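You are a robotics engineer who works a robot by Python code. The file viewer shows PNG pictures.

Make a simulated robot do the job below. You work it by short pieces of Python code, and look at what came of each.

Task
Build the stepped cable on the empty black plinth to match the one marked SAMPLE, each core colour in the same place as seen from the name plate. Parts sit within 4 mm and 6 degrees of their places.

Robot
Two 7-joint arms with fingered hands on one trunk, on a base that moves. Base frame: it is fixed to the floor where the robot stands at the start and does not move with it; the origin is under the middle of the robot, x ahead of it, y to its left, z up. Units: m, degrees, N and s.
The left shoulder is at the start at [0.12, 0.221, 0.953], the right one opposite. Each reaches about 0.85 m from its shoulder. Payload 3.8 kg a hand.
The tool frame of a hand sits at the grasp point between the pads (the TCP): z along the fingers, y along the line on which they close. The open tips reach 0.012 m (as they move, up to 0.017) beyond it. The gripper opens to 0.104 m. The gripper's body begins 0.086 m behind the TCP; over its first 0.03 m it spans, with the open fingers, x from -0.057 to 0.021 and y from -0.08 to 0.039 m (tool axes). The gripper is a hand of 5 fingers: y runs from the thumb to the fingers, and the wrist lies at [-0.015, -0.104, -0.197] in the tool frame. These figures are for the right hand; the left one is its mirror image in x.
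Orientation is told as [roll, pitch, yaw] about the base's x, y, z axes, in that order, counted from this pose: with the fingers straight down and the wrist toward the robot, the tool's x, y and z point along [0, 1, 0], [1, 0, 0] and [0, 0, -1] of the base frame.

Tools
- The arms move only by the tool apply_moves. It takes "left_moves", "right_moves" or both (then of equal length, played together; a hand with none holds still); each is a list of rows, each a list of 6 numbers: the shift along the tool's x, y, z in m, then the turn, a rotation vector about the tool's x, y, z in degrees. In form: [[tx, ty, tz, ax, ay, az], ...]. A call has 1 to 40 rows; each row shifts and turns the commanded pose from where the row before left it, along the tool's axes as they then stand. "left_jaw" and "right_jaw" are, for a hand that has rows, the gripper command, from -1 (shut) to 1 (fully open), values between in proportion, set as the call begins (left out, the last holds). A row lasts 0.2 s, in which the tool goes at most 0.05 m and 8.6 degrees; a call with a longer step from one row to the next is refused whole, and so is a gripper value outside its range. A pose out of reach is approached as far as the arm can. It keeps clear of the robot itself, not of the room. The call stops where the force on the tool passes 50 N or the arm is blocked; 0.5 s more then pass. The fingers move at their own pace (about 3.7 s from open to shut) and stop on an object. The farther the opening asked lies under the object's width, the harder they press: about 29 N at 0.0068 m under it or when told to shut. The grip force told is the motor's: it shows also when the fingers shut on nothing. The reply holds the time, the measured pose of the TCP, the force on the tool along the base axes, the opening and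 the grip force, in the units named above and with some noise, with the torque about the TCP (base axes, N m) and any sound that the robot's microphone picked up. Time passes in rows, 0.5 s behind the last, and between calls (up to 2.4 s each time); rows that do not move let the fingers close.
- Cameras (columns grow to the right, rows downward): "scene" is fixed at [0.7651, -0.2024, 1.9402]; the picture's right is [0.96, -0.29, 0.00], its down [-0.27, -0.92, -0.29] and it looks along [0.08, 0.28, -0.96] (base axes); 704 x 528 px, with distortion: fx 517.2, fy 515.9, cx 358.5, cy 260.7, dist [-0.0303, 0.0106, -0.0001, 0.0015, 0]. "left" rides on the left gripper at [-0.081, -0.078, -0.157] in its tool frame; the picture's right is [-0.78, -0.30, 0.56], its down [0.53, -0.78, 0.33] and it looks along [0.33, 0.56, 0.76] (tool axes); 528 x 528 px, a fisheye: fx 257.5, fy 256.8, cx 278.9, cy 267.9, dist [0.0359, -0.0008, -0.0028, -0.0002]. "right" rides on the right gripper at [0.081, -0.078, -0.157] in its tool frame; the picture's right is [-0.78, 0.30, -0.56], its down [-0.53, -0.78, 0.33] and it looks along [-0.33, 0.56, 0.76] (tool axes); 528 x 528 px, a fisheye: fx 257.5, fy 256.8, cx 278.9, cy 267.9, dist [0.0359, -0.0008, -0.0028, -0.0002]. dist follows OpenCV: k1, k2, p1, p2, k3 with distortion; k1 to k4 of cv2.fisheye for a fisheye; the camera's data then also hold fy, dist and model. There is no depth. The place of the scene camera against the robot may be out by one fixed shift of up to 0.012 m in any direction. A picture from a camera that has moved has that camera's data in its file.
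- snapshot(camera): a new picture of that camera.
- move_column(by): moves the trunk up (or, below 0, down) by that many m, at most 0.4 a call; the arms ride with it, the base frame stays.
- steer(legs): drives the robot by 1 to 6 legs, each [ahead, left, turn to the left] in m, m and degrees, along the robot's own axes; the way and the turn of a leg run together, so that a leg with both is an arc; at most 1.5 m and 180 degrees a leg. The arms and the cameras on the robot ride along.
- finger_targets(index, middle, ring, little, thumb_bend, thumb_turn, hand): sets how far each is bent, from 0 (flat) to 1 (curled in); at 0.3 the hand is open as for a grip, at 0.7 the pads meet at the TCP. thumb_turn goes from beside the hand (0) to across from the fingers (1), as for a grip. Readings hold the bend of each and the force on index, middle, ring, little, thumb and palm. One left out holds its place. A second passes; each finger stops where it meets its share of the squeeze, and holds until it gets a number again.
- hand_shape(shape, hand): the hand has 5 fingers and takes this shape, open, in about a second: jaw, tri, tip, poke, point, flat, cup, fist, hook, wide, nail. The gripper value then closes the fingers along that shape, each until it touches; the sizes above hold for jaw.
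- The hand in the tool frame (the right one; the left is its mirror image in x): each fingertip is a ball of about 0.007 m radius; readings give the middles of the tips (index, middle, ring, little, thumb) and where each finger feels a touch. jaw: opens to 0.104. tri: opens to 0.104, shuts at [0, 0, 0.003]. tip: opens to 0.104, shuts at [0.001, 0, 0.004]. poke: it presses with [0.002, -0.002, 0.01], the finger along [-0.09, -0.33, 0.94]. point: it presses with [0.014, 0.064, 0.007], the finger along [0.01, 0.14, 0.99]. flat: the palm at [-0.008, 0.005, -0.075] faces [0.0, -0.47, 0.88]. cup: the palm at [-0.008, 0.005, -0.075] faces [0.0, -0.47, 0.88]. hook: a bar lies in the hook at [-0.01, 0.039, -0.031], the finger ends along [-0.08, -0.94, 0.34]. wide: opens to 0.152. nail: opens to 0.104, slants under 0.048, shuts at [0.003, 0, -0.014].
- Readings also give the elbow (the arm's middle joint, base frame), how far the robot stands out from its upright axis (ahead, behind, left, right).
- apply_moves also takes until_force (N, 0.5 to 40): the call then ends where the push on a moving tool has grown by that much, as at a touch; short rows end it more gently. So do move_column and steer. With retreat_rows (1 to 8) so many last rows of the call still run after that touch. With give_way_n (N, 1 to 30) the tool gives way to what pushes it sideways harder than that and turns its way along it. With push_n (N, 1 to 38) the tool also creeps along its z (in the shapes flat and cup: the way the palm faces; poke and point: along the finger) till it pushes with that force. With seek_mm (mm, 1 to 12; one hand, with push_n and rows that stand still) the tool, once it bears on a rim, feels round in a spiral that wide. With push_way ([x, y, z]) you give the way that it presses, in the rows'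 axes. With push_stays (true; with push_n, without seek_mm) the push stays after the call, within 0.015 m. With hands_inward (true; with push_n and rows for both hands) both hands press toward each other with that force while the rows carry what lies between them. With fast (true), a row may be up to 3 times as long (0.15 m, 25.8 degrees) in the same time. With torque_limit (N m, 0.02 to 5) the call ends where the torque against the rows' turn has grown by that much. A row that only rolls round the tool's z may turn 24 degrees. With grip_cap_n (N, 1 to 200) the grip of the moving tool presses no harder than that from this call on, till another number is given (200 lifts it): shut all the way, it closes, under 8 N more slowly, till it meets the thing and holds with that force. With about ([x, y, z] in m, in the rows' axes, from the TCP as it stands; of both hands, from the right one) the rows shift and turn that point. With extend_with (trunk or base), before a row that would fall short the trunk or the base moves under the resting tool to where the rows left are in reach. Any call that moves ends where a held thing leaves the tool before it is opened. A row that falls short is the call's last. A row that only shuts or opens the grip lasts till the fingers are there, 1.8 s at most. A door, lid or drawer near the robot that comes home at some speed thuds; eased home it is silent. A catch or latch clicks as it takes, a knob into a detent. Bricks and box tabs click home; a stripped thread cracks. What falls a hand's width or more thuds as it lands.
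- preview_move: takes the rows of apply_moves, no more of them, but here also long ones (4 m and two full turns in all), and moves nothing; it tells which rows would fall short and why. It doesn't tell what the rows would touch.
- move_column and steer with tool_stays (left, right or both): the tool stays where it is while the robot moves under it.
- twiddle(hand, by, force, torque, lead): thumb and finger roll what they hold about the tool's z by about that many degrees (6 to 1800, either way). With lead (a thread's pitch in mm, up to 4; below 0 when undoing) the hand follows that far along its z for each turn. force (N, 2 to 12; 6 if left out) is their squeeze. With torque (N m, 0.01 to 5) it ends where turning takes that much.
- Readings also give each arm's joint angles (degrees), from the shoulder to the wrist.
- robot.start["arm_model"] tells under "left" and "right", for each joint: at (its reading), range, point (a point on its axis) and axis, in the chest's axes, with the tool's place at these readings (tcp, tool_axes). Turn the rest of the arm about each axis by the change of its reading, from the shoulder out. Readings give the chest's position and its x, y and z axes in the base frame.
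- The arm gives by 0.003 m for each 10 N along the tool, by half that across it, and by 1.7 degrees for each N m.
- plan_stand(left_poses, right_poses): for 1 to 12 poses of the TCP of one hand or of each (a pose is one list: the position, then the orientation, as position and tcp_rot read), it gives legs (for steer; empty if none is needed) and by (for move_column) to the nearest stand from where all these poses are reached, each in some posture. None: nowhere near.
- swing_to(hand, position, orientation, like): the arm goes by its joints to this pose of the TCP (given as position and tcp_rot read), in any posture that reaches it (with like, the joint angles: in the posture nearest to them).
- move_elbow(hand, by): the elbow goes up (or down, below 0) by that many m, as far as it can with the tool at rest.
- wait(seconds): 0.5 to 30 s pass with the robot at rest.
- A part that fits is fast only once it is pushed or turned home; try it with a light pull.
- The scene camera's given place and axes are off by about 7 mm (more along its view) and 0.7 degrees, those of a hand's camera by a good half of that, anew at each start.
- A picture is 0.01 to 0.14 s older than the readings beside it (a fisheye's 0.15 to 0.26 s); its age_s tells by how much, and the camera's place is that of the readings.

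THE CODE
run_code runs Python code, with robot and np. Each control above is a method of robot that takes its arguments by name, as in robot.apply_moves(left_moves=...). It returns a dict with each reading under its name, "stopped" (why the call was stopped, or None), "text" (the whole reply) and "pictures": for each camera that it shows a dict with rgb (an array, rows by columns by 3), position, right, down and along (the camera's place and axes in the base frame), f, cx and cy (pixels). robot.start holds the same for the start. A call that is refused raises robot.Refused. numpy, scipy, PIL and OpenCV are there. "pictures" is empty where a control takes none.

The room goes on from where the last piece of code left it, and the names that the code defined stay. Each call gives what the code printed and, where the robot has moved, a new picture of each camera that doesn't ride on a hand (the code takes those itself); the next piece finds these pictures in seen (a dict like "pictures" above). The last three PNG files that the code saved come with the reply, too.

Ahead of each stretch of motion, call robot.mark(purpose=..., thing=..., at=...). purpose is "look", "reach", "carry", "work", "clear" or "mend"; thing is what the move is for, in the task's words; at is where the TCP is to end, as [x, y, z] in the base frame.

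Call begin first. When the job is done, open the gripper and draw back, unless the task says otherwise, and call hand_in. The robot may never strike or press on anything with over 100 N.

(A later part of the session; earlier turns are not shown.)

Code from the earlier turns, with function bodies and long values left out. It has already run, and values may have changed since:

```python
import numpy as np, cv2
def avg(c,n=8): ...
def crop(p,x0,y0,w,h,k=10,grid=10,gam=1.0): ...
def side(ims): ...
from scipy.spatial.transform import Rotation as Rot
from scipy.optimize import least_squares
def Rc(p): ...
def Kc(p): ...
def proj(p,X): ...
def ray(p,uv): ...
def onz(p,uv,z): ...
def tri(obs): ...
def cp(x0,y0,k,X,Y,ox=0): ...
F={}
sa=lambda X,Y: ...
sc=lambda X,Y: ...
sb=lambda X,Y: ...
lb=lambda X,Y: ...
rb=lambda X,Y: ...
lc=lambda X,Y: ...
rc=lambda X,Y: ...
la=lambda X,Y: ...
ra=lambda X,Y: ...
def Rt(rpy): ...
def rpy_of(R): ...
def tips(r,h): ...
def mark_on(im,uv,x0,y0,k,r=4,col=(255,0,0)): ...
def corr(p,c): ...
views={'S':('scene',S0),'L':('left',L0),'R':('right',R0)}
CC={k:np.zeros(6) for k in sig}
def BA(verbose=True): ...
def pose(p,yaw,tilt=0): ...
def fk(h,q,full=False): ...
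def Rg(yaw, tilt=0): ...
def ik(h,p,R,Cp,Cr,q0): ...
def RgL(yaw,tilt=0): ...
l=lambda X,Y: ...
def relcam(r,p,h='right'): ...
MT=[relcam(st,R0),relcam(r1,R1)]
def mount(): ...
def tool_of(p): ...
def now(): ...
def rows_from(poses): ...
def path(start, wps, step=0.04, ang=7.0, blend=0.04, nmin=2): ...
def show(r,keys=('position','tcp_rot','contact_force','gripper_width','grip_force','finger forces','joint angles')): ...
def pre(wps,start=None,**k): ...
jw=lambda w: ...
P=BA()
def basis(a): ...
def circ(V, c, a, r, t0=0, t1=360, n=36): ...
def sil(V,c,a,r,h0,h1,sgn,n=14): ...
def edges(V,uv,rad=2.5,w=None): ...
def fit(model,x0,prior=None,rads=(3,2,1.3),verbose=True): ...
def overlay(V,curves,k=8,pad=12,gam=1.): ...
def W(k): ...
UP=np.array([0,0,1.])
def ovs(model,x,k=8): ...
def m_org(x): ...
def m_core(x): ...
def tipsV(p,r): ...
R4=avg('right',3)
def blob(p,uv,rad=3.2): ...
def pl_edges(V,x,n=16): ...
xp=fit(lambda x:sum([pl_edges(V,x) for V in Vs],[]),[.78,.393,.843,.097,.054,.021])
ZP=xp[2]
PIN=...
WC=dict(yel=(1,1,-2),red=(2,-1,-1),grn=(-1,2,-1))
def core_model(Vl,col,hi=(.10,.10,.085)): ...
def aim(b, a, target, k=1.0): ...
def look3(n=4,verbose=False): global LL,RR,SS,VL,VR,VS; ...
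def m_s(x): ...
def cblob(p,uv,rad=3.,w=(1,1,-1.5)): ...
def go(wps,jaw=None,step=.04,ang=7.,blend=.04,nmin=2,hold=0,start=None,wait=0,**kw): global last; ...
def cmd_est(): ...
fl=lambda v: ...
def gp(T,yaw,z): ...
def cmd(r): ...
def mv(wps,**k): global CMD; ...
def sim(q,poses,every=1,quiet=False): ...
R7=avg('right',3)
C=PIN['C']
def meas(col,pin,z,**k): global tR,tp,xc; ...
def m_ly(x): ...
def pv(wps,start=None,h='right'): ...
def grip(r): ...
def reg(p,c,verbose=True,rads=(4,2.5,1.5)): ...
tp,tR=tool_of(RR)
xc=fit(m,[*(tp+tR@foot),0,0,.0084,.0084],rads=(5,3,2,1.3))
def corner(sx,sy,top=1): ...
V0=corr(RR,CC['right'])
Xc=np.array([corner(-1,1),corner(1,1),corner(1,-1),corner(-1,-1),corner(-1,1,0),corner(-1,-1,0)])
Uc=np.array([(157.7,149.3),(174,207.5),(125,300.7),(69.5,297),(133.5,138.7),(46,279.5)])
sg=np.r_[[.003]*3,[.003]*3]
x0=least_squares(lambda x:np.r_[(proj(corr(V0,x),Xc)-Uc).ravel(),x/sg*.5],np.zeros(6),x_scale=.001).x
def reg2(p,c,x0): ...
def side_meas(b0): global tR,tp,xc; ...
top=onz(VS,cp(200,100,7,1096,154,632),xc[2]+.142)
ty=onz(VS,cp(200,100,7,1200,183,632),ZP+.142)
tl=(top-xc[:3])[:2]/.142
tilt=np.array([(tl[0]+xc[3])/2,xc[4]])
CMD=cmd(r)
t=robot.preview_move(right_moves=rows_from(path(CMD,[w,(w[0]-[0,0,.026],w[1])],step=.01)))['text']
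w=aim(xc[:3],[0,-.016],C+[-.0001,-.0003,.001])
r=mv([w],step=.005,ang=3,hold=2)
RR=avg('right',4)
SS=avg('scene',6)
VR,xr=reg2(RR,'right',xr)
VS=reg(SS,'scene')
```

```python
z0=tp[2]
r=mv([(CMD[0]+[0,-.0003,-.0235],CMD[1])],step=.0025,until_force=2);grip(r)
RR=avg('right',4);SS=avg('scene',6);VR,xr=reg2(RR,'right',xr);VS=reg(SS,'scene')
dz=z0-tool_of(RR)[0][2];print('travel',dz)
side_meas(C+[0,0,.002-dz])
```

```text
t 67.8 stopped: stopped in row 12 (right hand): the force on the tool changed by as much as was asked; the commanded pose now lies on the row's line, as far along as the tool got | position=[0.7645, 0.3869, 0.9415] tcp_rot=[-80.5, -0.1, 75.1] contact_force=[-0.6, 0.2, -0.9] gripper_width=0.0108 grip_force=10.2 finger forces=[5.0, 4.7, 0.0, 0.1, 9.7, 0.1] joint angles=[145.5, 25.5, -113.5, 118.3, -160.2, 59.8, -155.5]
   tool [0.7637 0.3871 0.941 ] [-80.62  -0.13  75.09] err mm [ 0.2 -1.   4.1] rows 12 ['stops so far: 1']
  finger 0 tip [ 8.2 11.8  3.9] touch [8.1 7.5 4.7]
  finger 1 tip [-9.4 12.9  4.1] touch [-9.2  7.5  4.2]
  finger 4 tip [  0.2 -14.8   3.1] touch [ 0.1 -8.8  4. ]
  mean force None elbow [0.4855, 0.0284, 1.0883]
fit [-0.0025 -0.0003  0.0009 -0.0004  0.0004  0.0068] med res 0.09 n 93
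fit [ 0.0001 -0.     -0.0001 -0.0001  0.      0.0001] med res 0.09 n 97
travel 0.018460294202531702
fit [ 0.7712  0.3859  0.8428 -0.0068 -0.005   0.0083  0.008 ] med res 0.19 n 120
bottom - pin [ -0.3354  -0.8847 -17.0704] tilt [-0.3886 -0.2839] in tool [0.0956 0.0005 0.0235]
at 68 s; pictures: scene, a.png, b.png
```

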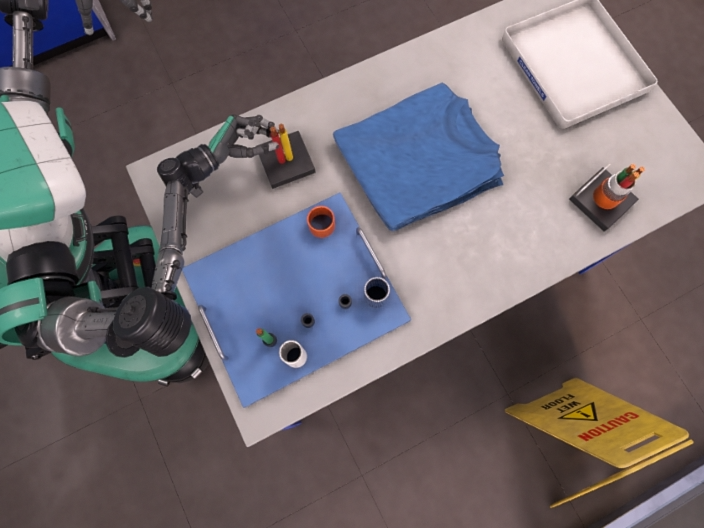

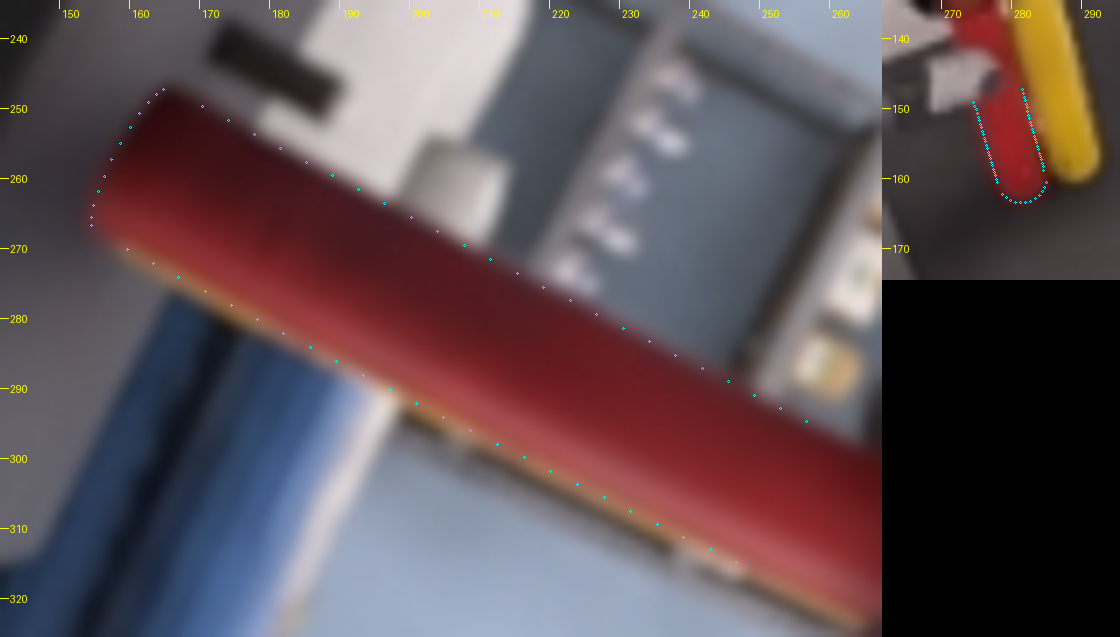

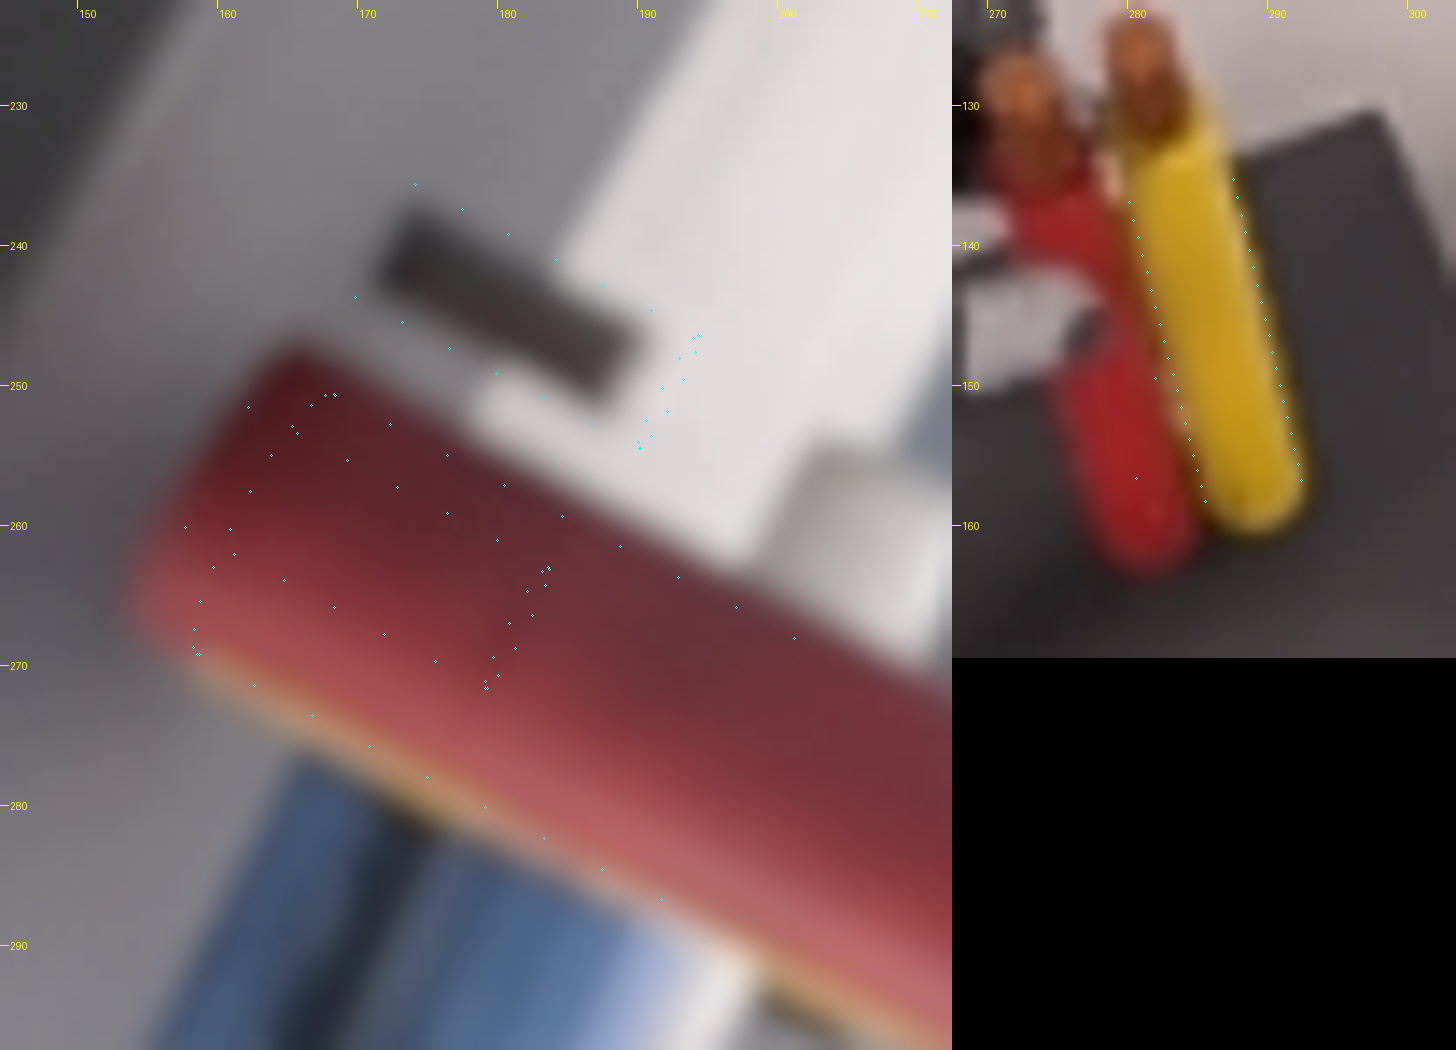

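```python
print(np.mean([m[0] for m in MT],0),np.std([m[0] for m in MT],0),len(MT))
Gn=P['grn']
robot.mark(purpose='clear',thing='red core',at=fl(CMD[0]+[-.05,.012,.02]))
r=robot.apply_moves(right_moves=[[0]*6],right_jaw=jw(.034));show(r)
CMD=cmd(r);bk=-CMD[1][:,2]
wps=[(CMD[0]+bk*.045+[0,0,.005],CMD[1]),([.68,.33,1.03],Rg(55,-55)),gp(Gn,-15,1.04),gp(Gn,-15,1.005)]
ps=path(CMD,wps,step=.035,ang=7,blend=.02)
o=sim(r['right_joint angles'],ps,3)
t=robot.preview_move(right_moves=rows_from(ps))['text'];print(t)
assert t.startswith('every row') and o[:,9].min()>.96 and r['right_gripper_width']>.03
robot.mark(purpose='reach',thing='green core',at=fl(gp(Gn,-15,.947)[0]))
r=mv(wps,step=.035,ang=7,blend=.02);print(r['right_elbow'])
assert not r['stopped']
r=robot.hand_shape(shape='tip',hand='right');show(r);print(r['right_fingertips'])
R12=avg('right',3);V=corr(R12,CC['right'])
im=crop(R12,180,240,140,120,8);mark_on(im,proj(V,tipsV(R12,r)),180,240,8,r=60);mark_on(im,proj(V,[Gn,Gn-[0,0,.021]]),180,240,8);im.save('b.png')
LL=avg('left',4);SS=avg('scene',4);VL,VS=reg(LL,'left'),reg(SS,'scene')
T=[np.r_[PIN[k][:2],ZP+.142] for k in 'BC']+[PIN['A']]
side([mark_on(crop(LL,385,100,45,80,10),proj(VL,T),385,100,10,r=2),mark_on(crop(SS,260,115,45,60,12),proj(VS,T),260,115,12,r=2)]).save('a.png')
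```

```text
[ 0.0814 -0.0773 -0.156 ] [0.0009 0.0009 0.0008] 21
t 69.5 stopped: None | position=[0.7645, 0.3869, 0.9416] tcp_rot=[-80.5, -0.1, 75.1] contact_force=[0.5, 0.4, 0.4] gripper_width=0.034 grip_force=0.0 finger forces=[0.0, 0.0, 0.1, 0.1, 0.0, 0.0] joint angles=[145.5, 25.5, -113.5, 118.3, -160.2, 59.7, -155.5]
0 [0.764 0.388 0.941] [-81.  -0.  75.] [ 145.   25. -114.  118. -160.   60. -156.] elb [0.485 0.03  1.089] wr [0.602 0.357 0.981]
3 [0.716 0.39  0.963] [-77.  -1.  73.] [ 150.   25. -109.  124. -149.   67. -156.] elb [0.472 0.032 1.111] wr [0.555 0.366 1.011]
6 [0.69  0.347 1.011] [-61.  -1.  60.] [ 157.   29.  -99.  120. -119.   73. -161.] elb [0.443 0.013 1.135] wr [0.544 0.348 1.097]
9 [0.674 0.281 1.031] [-48.  -5.  45.] [ 160.   38.  -96.  119. -107.   81. -156.] elb [ 0.42  -0.025  1.13 ] wr [0.543 0.296 1.139]
12 [0.664 0.2   1.034] [-35.  -9.  29.] [ 161.   50.  -96.  121. -103.   86. -148.] elb [ 0.39  -0.074  1.106] wr [0.547 0.222 1.155]
15 [0.653 0.119 1.036] [-21.  -9.  11.] [ 162.   61.  -96.  119.  -98.   91. -143.] elb [ 0.358 -0.112  1.075] wr [0.553 0.14  1.171]
18 [0.643 0.038 1.038] [-8. -5. -5.] [ 163.   70.  -96.  112.  -94.   97. -140.] elb [ 0.33  -0.135  1.046] wr [0.56  0.051 1.186]
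21 [ 0.637 -0.014  1.015] [  0.   0. -15.] [ 162.   77.  -97.  109.  -93.   99. -137.] elb [ 0.31  -0.149  1.019] wr [ 0.564 -0.01   1.168]
22 [ 0.637 -0.014  1.005] [  0.   0. -15.] [ 161.   79.  -98.  111.  -94.   98. -137.] elb [ 0.307 -0.15   1.014] wr [ 0.564 -0.01   1.158]
every row is in reach
right fingertips at the last pose, as now bent (base frame): [[0.662, -0.011, 1.001], [0.657, -0.028, 1.001], [0.623, -0.036, 1.06], [0.619, -0.046, 1.067], [0.612, -0.007, 1.002]]
t 74.2 stopped: None | position=[0.6353, -0.0139, 1.0052] tcp_rot=[-0.1, 0.0, -15.1] contact_force=[-0.1, 0.5, -0.6] gripper_width=0.034 grip_force=0.0 finger forces=[0.0, 0.0, 0.1, 0.0, 0.0, 0.0] joint angles=[148.2, 78.9, -83.0, 111.1, -95.8, 100.6, -136.5]
   tool [ 0.6337 -0.0138  1.0051] [  0.05   0.04 -15.14] err mm [-3.1  0.   0.1] rows 22 ['stops so far: 1']
[0.3141, -0.1505, 1.0044]
t 75.1 stopped: None | position=[0.6354, -0.0137, 1.0054] tcp_rot=[-0.2, 0.1, -15.0] contact_force=[0.3, -0.6, 0.5] gripper_width=0.0922 grip_force=0.1 finger forces=[0.0, 0.1, 0.0, 0.0, 0.1, 0.0] joint angles=[148.2, 78.8, -83.0, 111.0, -95.8, 100.6, -136.5]
[[-0.0004, 0.0595, 0.0019], [-0.0088, -0.0033, -0.0452], [-0.0253, -0.0067, -0.0555], [-0.036, -0.0075, -0.0616], [-0.0002, -0.0588, 0.0016]]
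fit [-0.0015  0.0007 -0.0011 -0.0002  0.0002  0.0001] med res 0.11 n 97
fit [ 0.0001  0.     -0.0002 -0.0001  0.     -0.    ] med res 0.09 n 97
at 75 s; pictures: scene, b.png, a.png
```

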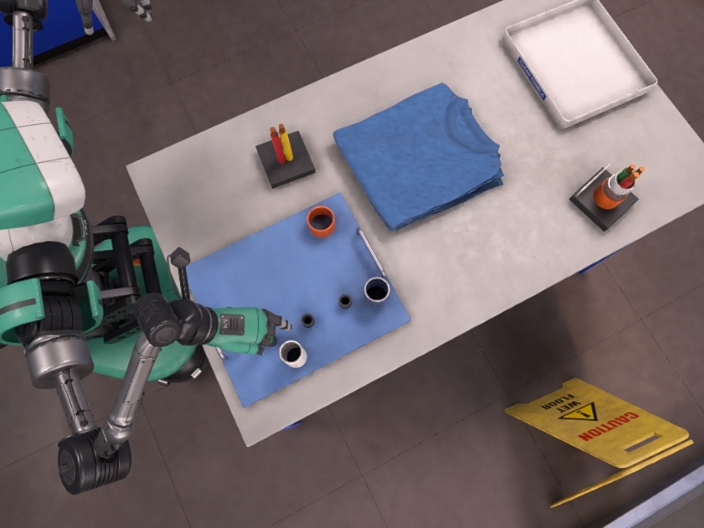

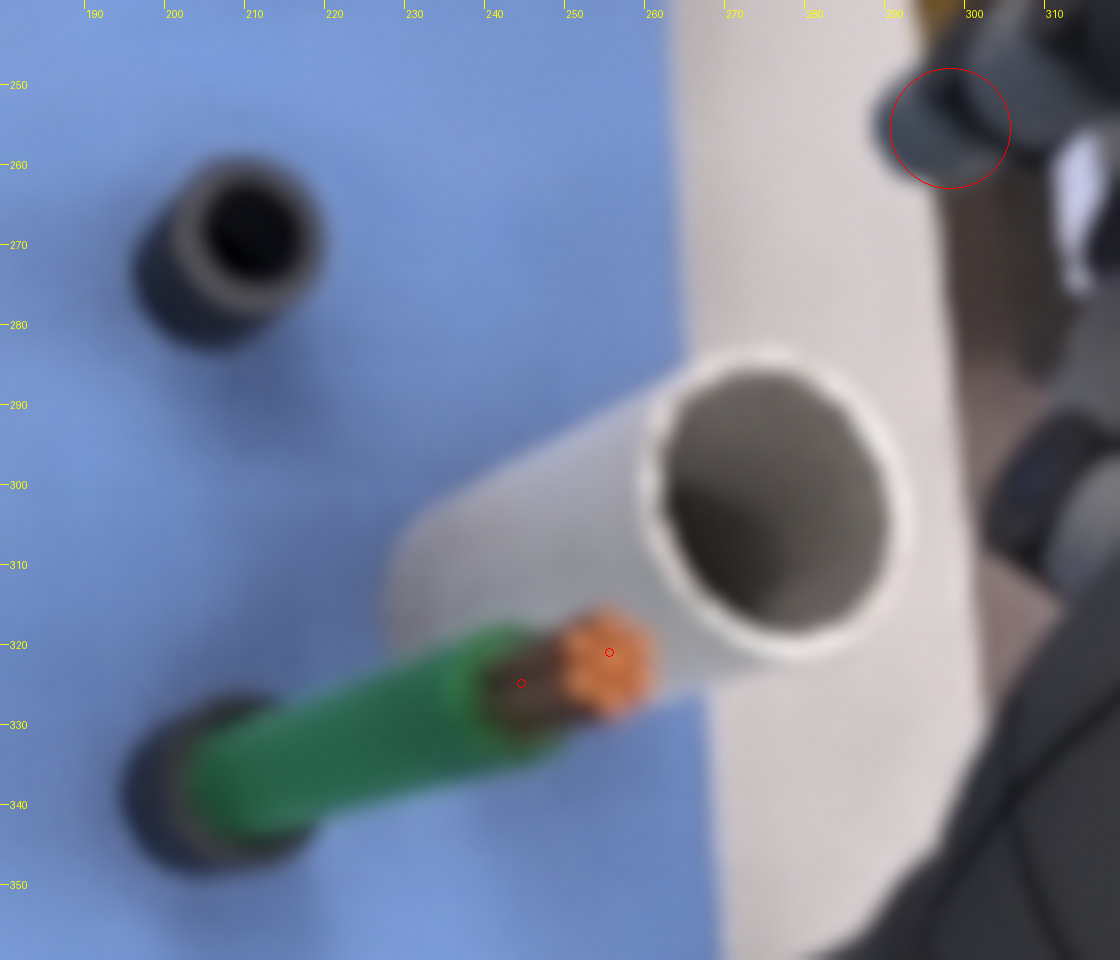

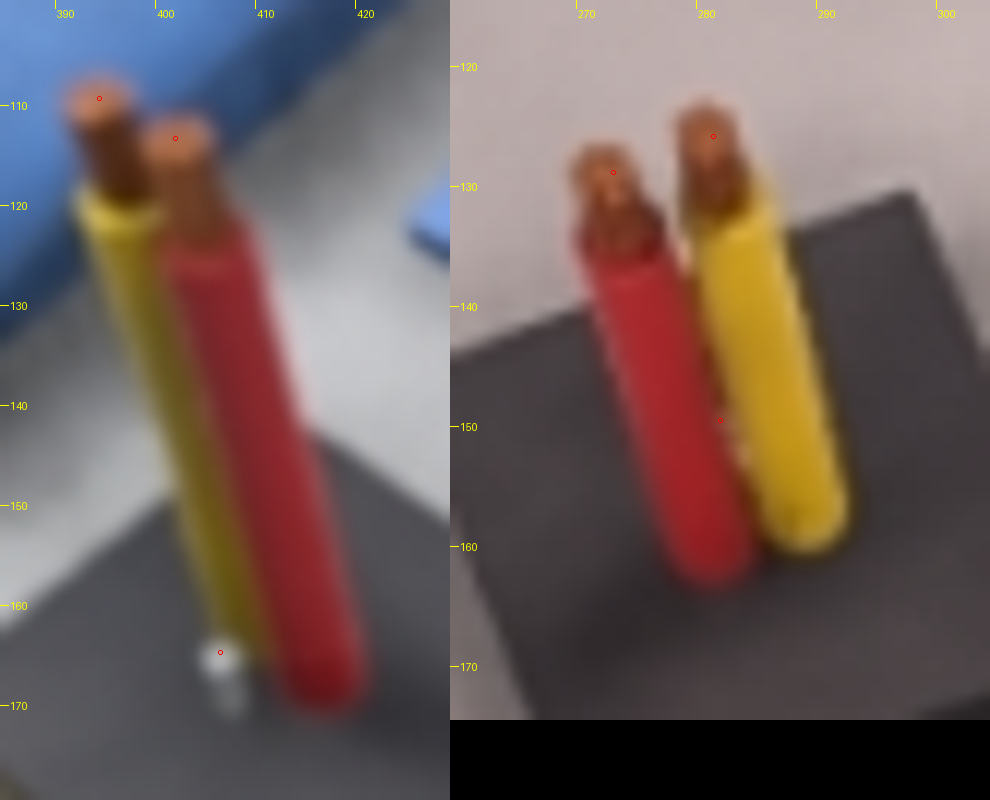

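```python
views['R12']=('right',R12);F['grn']['R12']=cp(180,240,8,608,663)
obs=onz(V,F['grn']['R12'],Gn[2]);print(obs,Gn,tool_of(R12)[0],r['right_position'])
CMD=cmd(r);print(CMD[0],rpy_of(CMD[1]))
Gn2=.5*(obs+(CMD[0]-tool_of(R12)[0])*[1,1,0])+.5*Gn;print(Gn2)
g=(np.r_[(Gn2-Rg(-15)@[.0008,-.001,0])[:2],.9465],Rg(-15))
r=mv([g],step=.012,jaw=jw(.032),hold=3);print(r['right_fingertips'])
R13=avg('right',5);V=corr(R13,CC['right']);tp,tR=tool_of(R13)
im=crop(R13,200,250,140,110,8);mark_on(im,proj(V,tipsV(R13,r)),200,250,8,r=60);mark_on(im,proj(V,[tp+tR@[.0003,-.001,z] for z in (-.0232,-.002,.098)]),200,250,8);im.save('b.png')
```

```text
[ 0.6342 -0.0131  0.9698] [ 0.6354 -0.0131  0.9698] [ 0.6338 -0.0136  1.0052] [0.6354, -0.0137, 1.0054]
[ 0.6355 -0.0132  1.005 ] [  0.       0.     -15.1043]
[ 0.6357 -0.0129  0.9698]
t 77.3 stopped: None | position=[0.6366, -0.0153, 0.9449] tcp_rot=[-0.2, 0.1, -15.0] contact_force=[-0.1, -0.3, 1.2] gripper_width=0.0327 grip_force=0.0 finger forces=[0.1, 0.1, 0.0, 0.0, 0.0, 0.0] joint angles=[142.1, 85.4, -85.1, 118.6, -99.1, 93.4, -134.7]
   tool [ 0.6368 -0.0155  0.9448] [ -0.06   0.06 -15.08] err mm [ 0.4 -1.6 -1.7] rows 10 ['stops so far: 1']
[[0.0, 0.0228, 0.0048], [-0.0088, -0.0042, -0.0469], [-0.0253, -0.0067, -0.0555], [-0.0363, -0.0085, -0.0606], [-0.0001, -0.0244, 0.0035]]
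at 77 s; pictures: scene, b.png
```

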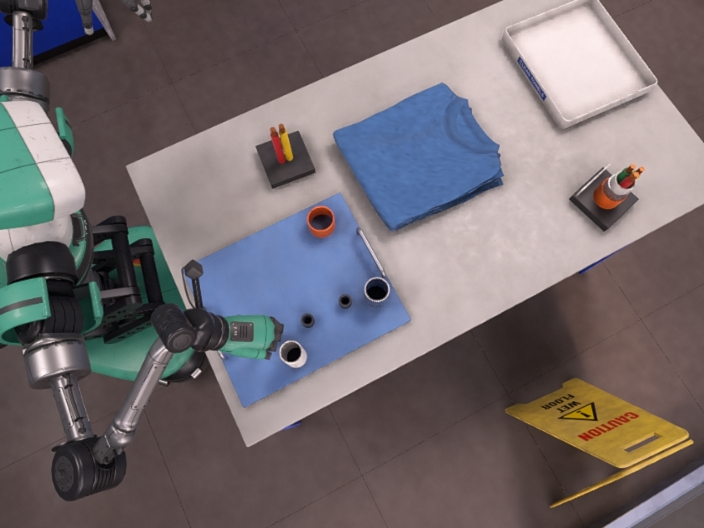

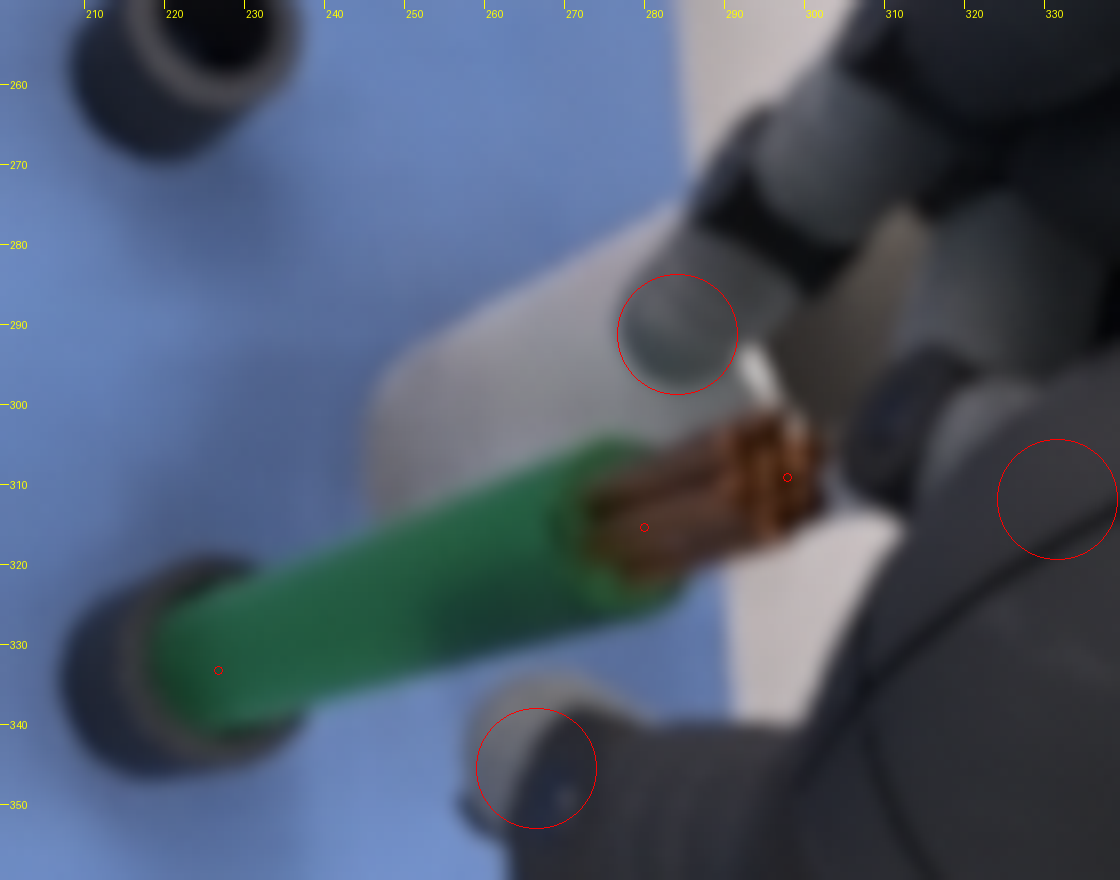

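```python
uvt=cp(200,250,8,771,475)
for z in (.9688,.9698,.9708):print(z,tR.T@(onz(V,uvt,z)-tp)*1000)
Va=corr(R12,CC['right']);X,e=tri([(Va,F['grn']['R12']),(V,uvt)]);print(X,e)
print('old: yellow',[tool_of(R4)[1].T@(onz(corr(R4,CC['right']),(285.3,315.3),.9697)-tool_of(R4)[0])*1000],'red',tool_of(R7)[1].T@(onz(corr(R7,CC['right']),(286,316.3),.9697)-tool_of(R7)[0])*1000)
print('by world position',tR.T@(Gn-np.array(r['right_position']))*1000)
def m_w(x):
    t=x[:3];o=[]
    for v in (Va,W('R'),W('L'),W('R1'),W('S')):o+=[(v,circ(v,t,UP,x[3],0,350,36),(1,1,1))]
    o+=[(Va,sil(Va,t,UP,x[4],-.085,-.005,-1),(1,1,0)),(Va,sil(Va,t,UP,x[4],-.085,-.005,1),(1,1,0))]
    return o
xw=fit(m_w,[*P['wht'],.02,.0235])
uv=proj(Va,circ(Va,xw[:3],UP,xw[3],0,350,36));E,N,ok=edges(Va,uv,2,(1,1,1));print(np.round([np.hypot(*(onz(Va,e,xw[2])-xw[:3])[:2])*1000 for e in E],1))
```

```text
0.9688 [  2.3274  -2.0709 -23.9759]
0.9698 [  2.9301  -2.653  -24.9758]
0.9708 [  3.5328  -3.2351 -25.9758]
[ 0.6353 -0.0138  0.9678] [array([-0.2, -0.7]), array([0.3, 0.9])]
old: yellow [array([-1.4616, -0.9044, -6.2334])] red [-1.3907 -2.1153 -7.7819]
by world position [  1.7743  -1.7595 -24.8562]
fit [ 0.678  -0.0622  0.9222  0.0191  0.0231] med res 0.36 n 189
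[19.7 20.  20.  19.9 19.9 20.1 20.3 20.3 20.  20.  19.6 19.5 19.7 19.2 19.1 19.1 18.9 18.6 18.4 18.1 18.3 18.5 18.5 18.8 18.8 18.8 18.8 18.9 18.8
 19.3 19.8 19.4 19.7 19.7 19.6 19.8]
at 77 s; pictures: none, as the robot has not moved
```

```python
r=mv([(CMD[0]+CMD[1]@[.0012,-.0006,0],CMD[1])],hold=2)
R14=avg('right',5);V=corr(R14,CC['right']);tp,tR=tool_of(R14)
def shift(a,b,box):
    x0,y0,x1,y1=box;A=cv2.cvtColor(a['rgb'][y0:y1,x0:x1],cv2.COLOR_RGB2GRAY).astype(np.float32);Bm=cv2.cvtColor(b['rgb'],cv2.COLOR_RGB2GRAY).astype(np.float32)
    Wm=np.array([[1,0,x0],[0,1,y0]],np.float32);_,Wm=cv2.findTransformECC(A,Bm,Wm,cv2.MOTION_TRANSLATION,(3,100,1e-5),None,1);return Wm[:,2]-[x0,y0]
d=shift(R13,R14,(262,302,296,328));print(d)
for z in (.9688,.9698):print(z,tR.T@(onz(V,uvt+d*1.1,z)-tp)*1000)
im=crop(R14,200,250,140,110,8);mark_on(im,proj(V,tipsV(R14,r)),200,250,8,r=60);mark_on(im,proj(V,[tp+tR@[.0003,-.001,z] for z in (tp[2]-.969,tp[2]-.948,.098)]),200,250,8);im.save('b.png')
```

```text
t 78.2 stopped: None | position=[0.6349, -0.0144, 0.9454] tcp_rot=[-0.2, 0.1, -15.0] contact_force=[0.4, -0.7, -0.5] gripper_width=0.0328 grip_force=0.0 finger forces=[0.0, 0.0, 0.0, 0.0, 0.0, 0.0] joint angles=[142.2, 85.2, -84.9, 118.8, -99.0, 93.7, -134.4]
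   tool [ 0.6348 -0.0161  0.9467] [ -0.18  -0.01 -15.16] err mm [-1.4 -3.5  0.2] rows 4 ['stops so far: 1']
[ 0.9721 -0.1938]
0.9688 [  0.3853  -0.397  -22.1506]
0.9698 [  0.9949  -0.9847 -23.1526]
at 78 s; pictures: scene, b.png
```

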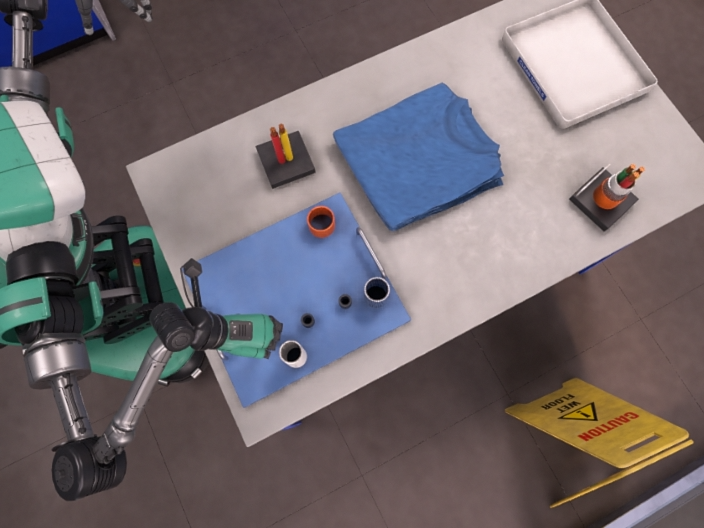

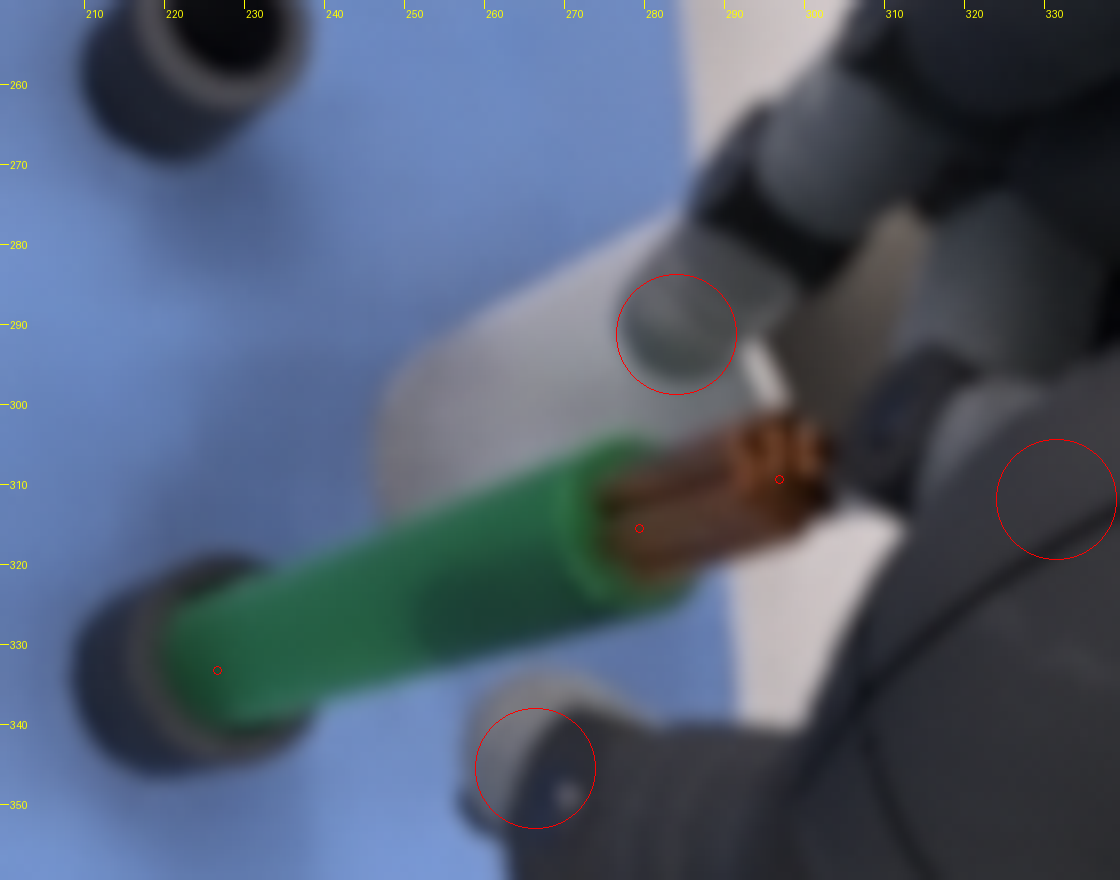

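```python
r=robot.apply_moves(right_moves=[[0]*6]*6,right_jaw=-1,grip_cap_n=8);show(r);grip(r)
R15=avg('right',4);V=corr(R15,CC['right']);tp,tR=tool_of(R15)
im=crop(R15,200,250,140,110,8);mark_on(im,proj(V,tipsV(R15,r)),200,250,8,r=60);im.save('b.png')
```

```text
t 80.7 stopped: None | position=[0.635, -0.0145, 0.9452] tcp_rot=[-0.2, 0.0, -15.0] contact_force=[0.2, 0.1, 0.0] gripper_width=0.0136 grip_force=8.0 finger forces=[6.8, 0.0, 0.0, 0.0, 6.8, 0.1] joint angles=[142.1, 85.3, -84.9, 118.8, -99.0, 93.7, -134.4]
  finger 0 tip [ 1.  12.2  3.2] touch [0.8 7.  4.4]
  finger 4 tip [ -0.4 -14.9   2. ] touch [-0.3 -8.5  1.9]
  mean force [-0.27, 0.14, 0.12] elbow [0.2908, -0.161, 0.982]
at 81 s; pictures: scene, b.png
```

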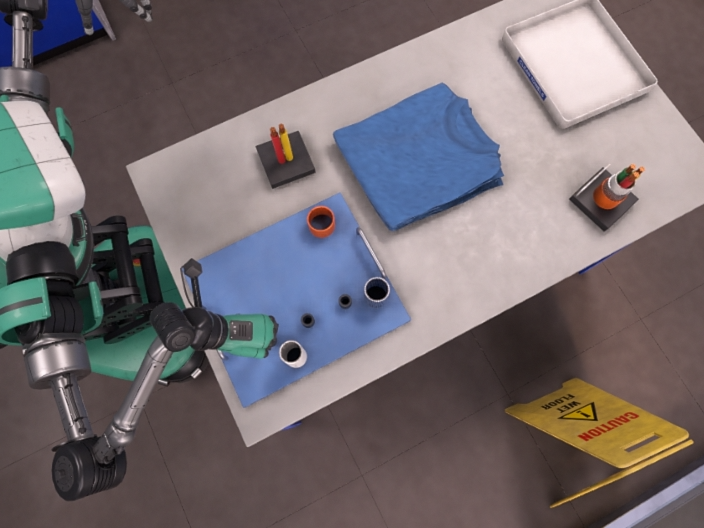

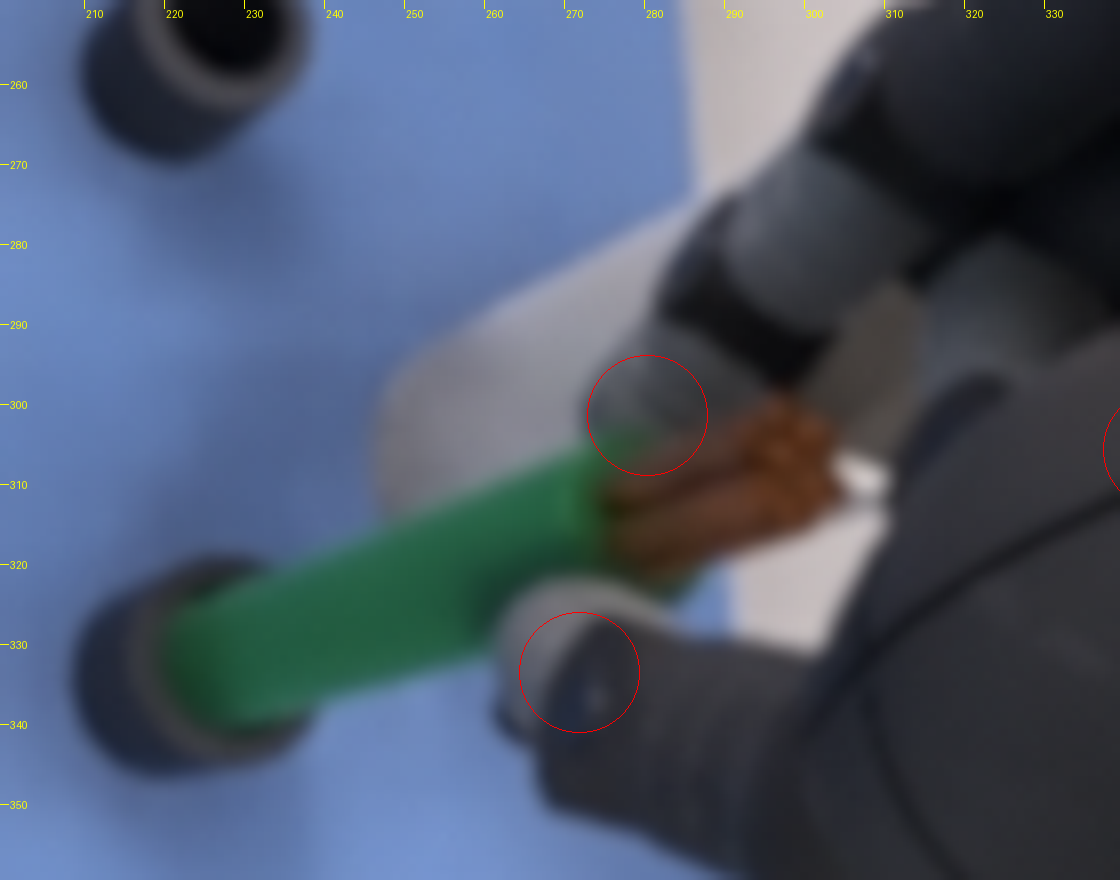

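```python
A=PIN['A']
wps=[(np.r_[CMD[0][:2],1.02],CMD[1]),([.715,.40,1.01],Rg(5)),(np.r_[A[:2]+[-.024,.012],.999],Rg(5))]
ps=path(CMD,wps,step=.03,blend=.035)
o=sim(r['right_joint angles'],ps,5)
t=robot.preview_move(right_moves=rows_from(ps))['text'];print(t);assert t.startswith('every row')
robot.mark(purpose='carry',thing='green core',at=fl(np.r_[A[:2],.96]))
r=mv(wps,step=.03,blend=.035,hold=3);grip(r)
WC['grn']=(-1.1,1,0)
look3(verbose=True);tp,tR=tool_of(RR)
m=core_model([VR,VL,VS],'grn',(.085,.09,.06))
xc=fit(m,[*(tp+tR@[.001,-.003,.115]),0,0,.0084,.0084,.0084],rads=(4,3,2,1.3));ovs(m,xc,8).save('a.png')
print('bottom - pin',(xc[:3]-A)*1000,'tilt',np.degrees(xc[3:5]),'in tool',tR.T@(xc[:3]-tp))
for Vl in ([VR,VL],[VR,VS],[VL,VS]):
    x=fit(core_model(Vl,'grn',(.085,.06)),xc[:7],verbose=False);print((x[:3]-A)*1000,np.degrees(x[3:5]))
side([crop(RR,150,270,170,130,6,gam=.8),crop(LL,380,90,60,100,8,gam=.8)]).save('b.png')
```

```text
0 [ 0.636 -0.013  0.946] [  0.   0. -15.] [ 142.   85.  -85.  119.  -99.   94. -134.] elb [ 0.293 -0.158  0.981] wr [ 0.563 -0.009  1.1  ]
5 [0.644 0.026 1.019] [  0.   0. -13.] [ 147.   72.  -81.  110.  -95.  102. -133.] elb [ 0.339 -0.14   1.02 ] wr [0.571 0.027 1.172]
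10 [0.67  0.166 1.016] [ 0.  0. -6.] [ 145.   53.  -82.  108.  -93.   98. -121.] elb [ 0.411 -0.086  1.061] wr [0.598 0.159 1.169]
15 [0.697 0.305 1.012] [0. 0. 0.] [ 144.   31.  -83.   96.  -95.   94. -116.] elb [0.472 0.007 1.091] wr [0.626 0.29  1.166]
20 [0.748 0.413 1.001] [0. 0. 5.] [ 141.    9.  -85.   72.  -98.   88. -122.] elb [0.502 0.112 1.093] wr [0.678 0.392 1.154]
21 [0.755 0.416 0.999] [0. 0. 5.] [ 141.    8.  -86.   70.  -98.   87. -123.] elb [0.503 0.118 1.091] wr [0.685 0.394 1.152]
every row is in reach
right fingertips at the last pose, as now bent (base frame): [[0.768, 0.417, 0.994], [0.754, 0.406, 1.056], [0.752, 0.39, 1.063], [0.753, 0.378, 1.068], [0.741, 0.414, 0.996]]
t 85.6 stopped: None | position=[0.7569, 0.4135, 0.998] tcp_rot=[0.0, 0.1, 5.1] contact_force=[-0.2, -0.6, -1.9] gripper_width=0.0139 grip_force=7.7 finger forces=[6.7, 0.0, 0.0, 0.1, 6.6, 0.0] joint angles=[143.1, 8.7, -88.7, 70.1, -95.2, 85.5, -122.5]
   tool [0.7576 0.4134 0.9983] [-0.11 -0.06  4.93] err mm [ 2.3 -2.2 -0.7] rows 24 ['stops so far: 1']
  finger 0 tip [ 1.  12.2  3.2] touch [1.2 8.  4.2]
  finger 4 tip [ -0.4 -14.9   2. ] touch [ 0.9 -9.1  1.7]
  mean force [0.26, -0.22, -1.05] elbow [0.4986, 0.1132, 1.0989]
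fit [-0.0011 -0.0003 -0.0002  0.     -0.0007 -0.0025] med res 0.13 n 95
fit [-0.0015  0.0007 -0.0015 -0.0001  0.0001  0.0001] med res 0.1 n 95
fit [ 0.0001 -0.     -0.0002 -0.0001 -0.     -0.    ] med res 0.09 n 93
fit [0.7548 0.4137 0.8825 0.0171 0.0152 0.0087 0.0085 0.0071] med res 0.11 n 180
bottom - pin [-24.5193  10.05    22.5806] tilt [0.9804 0.8705] in tool [ 0.0007 -0.0029  0.1159]
[-23.7806   9.5479  20.9898] [0.9247 0.837 ]
[-24.4905   9.9769  23.1717] [0.8554 1.1062]
[-24.811   10.1705  22.1131] [1.1873 0.6432]
at 86 s; pictures: scene, a.png, b.png
```

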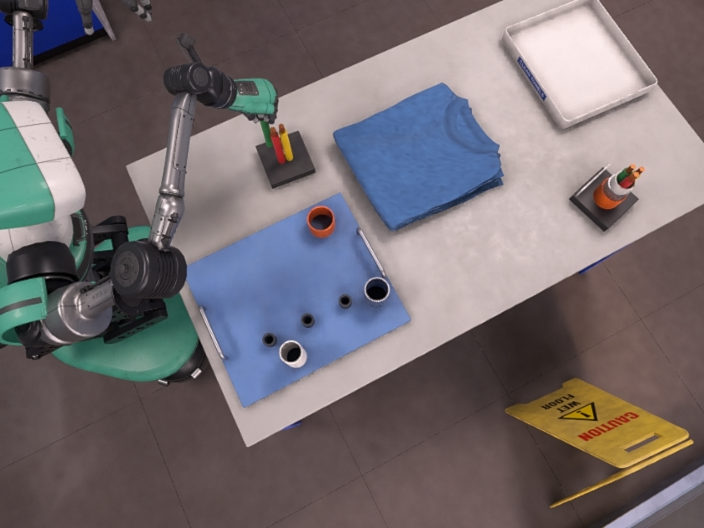

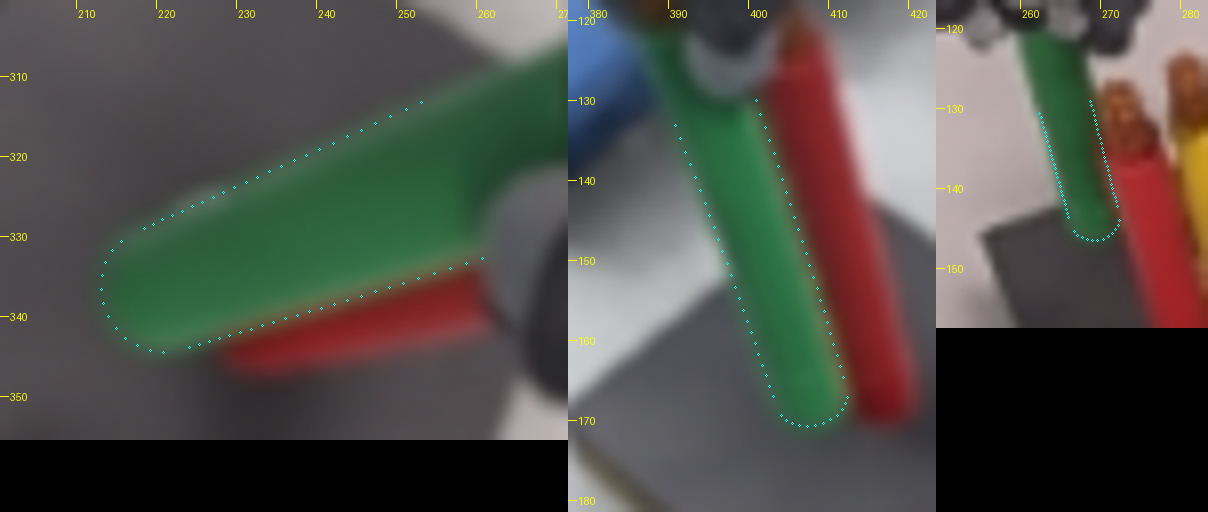

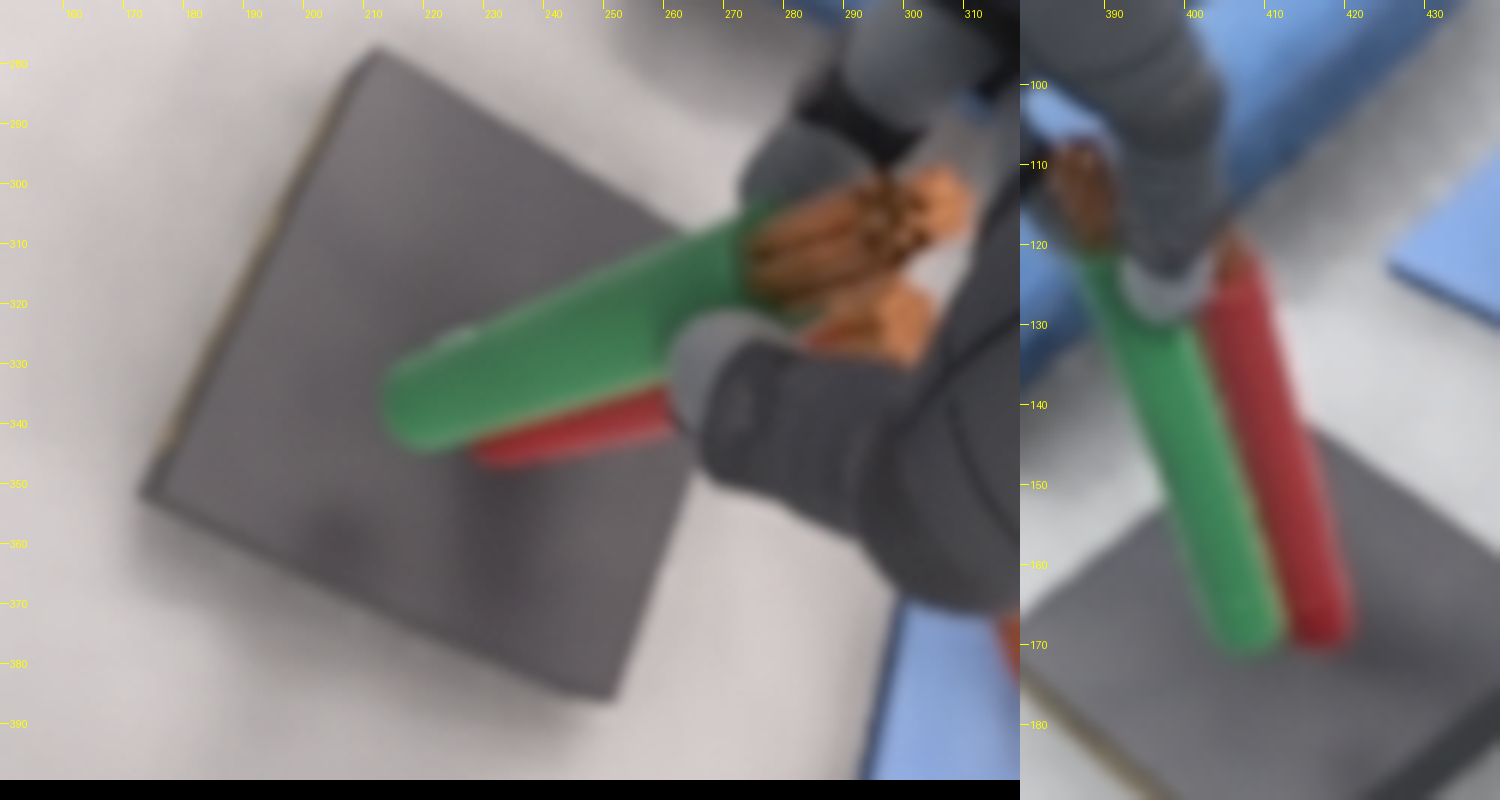

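```python
CMD=cmd(r);print(CMD[0])
tl=np.radians([.95,.4])
w1=aim(xc[:3],tl,A+[-.004,.008,.013]);w2=aim(xc[:3],tl,A+[0,.0005,.005])
r=mv([w1,w2],step=.009,ang=3,blend=.006,hold=3);grip(r)
def gmeas(z):
    global xc,tp,tR
    look3(6,verbose=True);tp,tR=tool_of(RR)
    m=core_model([VR,VL],'grn',(.085,.09))
    xc=fit(m,[*(A+[0,0,z]),0,0,.0085,.0085],rads=(4,3,2,1.3));a=ovs(m,xc,8)
    print('bottom - pin',(xc[:3]-A)*1000,'tilt',np.degrees(xc[3:5]),'foot below reading',r['right_position'][2]-xc[2])
    b=np.r_[A[:2],ZP]
    side([a,overlay(VL,[sil(VL,b,UP,.003,0,.016,s,5) for s in (1,-1)],16,gam=.8)]).save('a.png')
    side([crop(RR,170,270,150,110,6,gam=.8),crop(SS,255,105,50,65,10,gam=.8)]).save('b.png')
gmeas(.004)
```

```text
[0.7557 0.4153 0.998 ]
t 87.5 stopped: None | position=[0.7771, 0.4053, 0.9816] tcp_rot=[0.4, -1.2, 5.0] contact_force=[-0.7, 0.3, -0.9] gripper_width=0.0139 grip_force=8.2 finger forces=[6.7, 0.1, 0.0, 0.1, 6.7, 0.0] joint angles=[141.0, 10.1, -89.9, 70.2, -97.2, 82.1, -123.2]
   tool [0.7789 0.4043 0.9808] [ 0.36 -1.19  5.03] err mm [ 0.6 -0.7  0.3] rows 9 ['stops so far: 1']
  finger 0 tip [ 1.  12.2  3.2] touch [1.9 8.1 3.8]
  finger 4 tip [ -0.4 -14.9   2. ] touch [ 0.5 -8.9  2.3]
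  mean force [-0.22, 0.06, -1.0] elbow [0.5075, 0.1105, 1.0888]
fit [-0.0012 -0.0013 -0.0007 -0.     -0.0003  0.0002] med res 0.1 n 93
fit [-0.0015  0.0006 -0.0011 -0.0001  0.      0.0001] med res 0.1 n 98
fit [ 0.0001 -0.     -0.0002 -0.0002 -0.     -0.    ] med res 0.09 n 96
fit [ 0.779   0.4062  0.8657  0.0355 -0.0313  0.0093  0.0098] med res 0.22 n 116
bottom - pin [-0.2619  2.613   5.8166] tilt [ 2.0314 -1.7927] foot below reading 0.11589846585285413
at 88 s; pictures: scene, a.png, b.png
```

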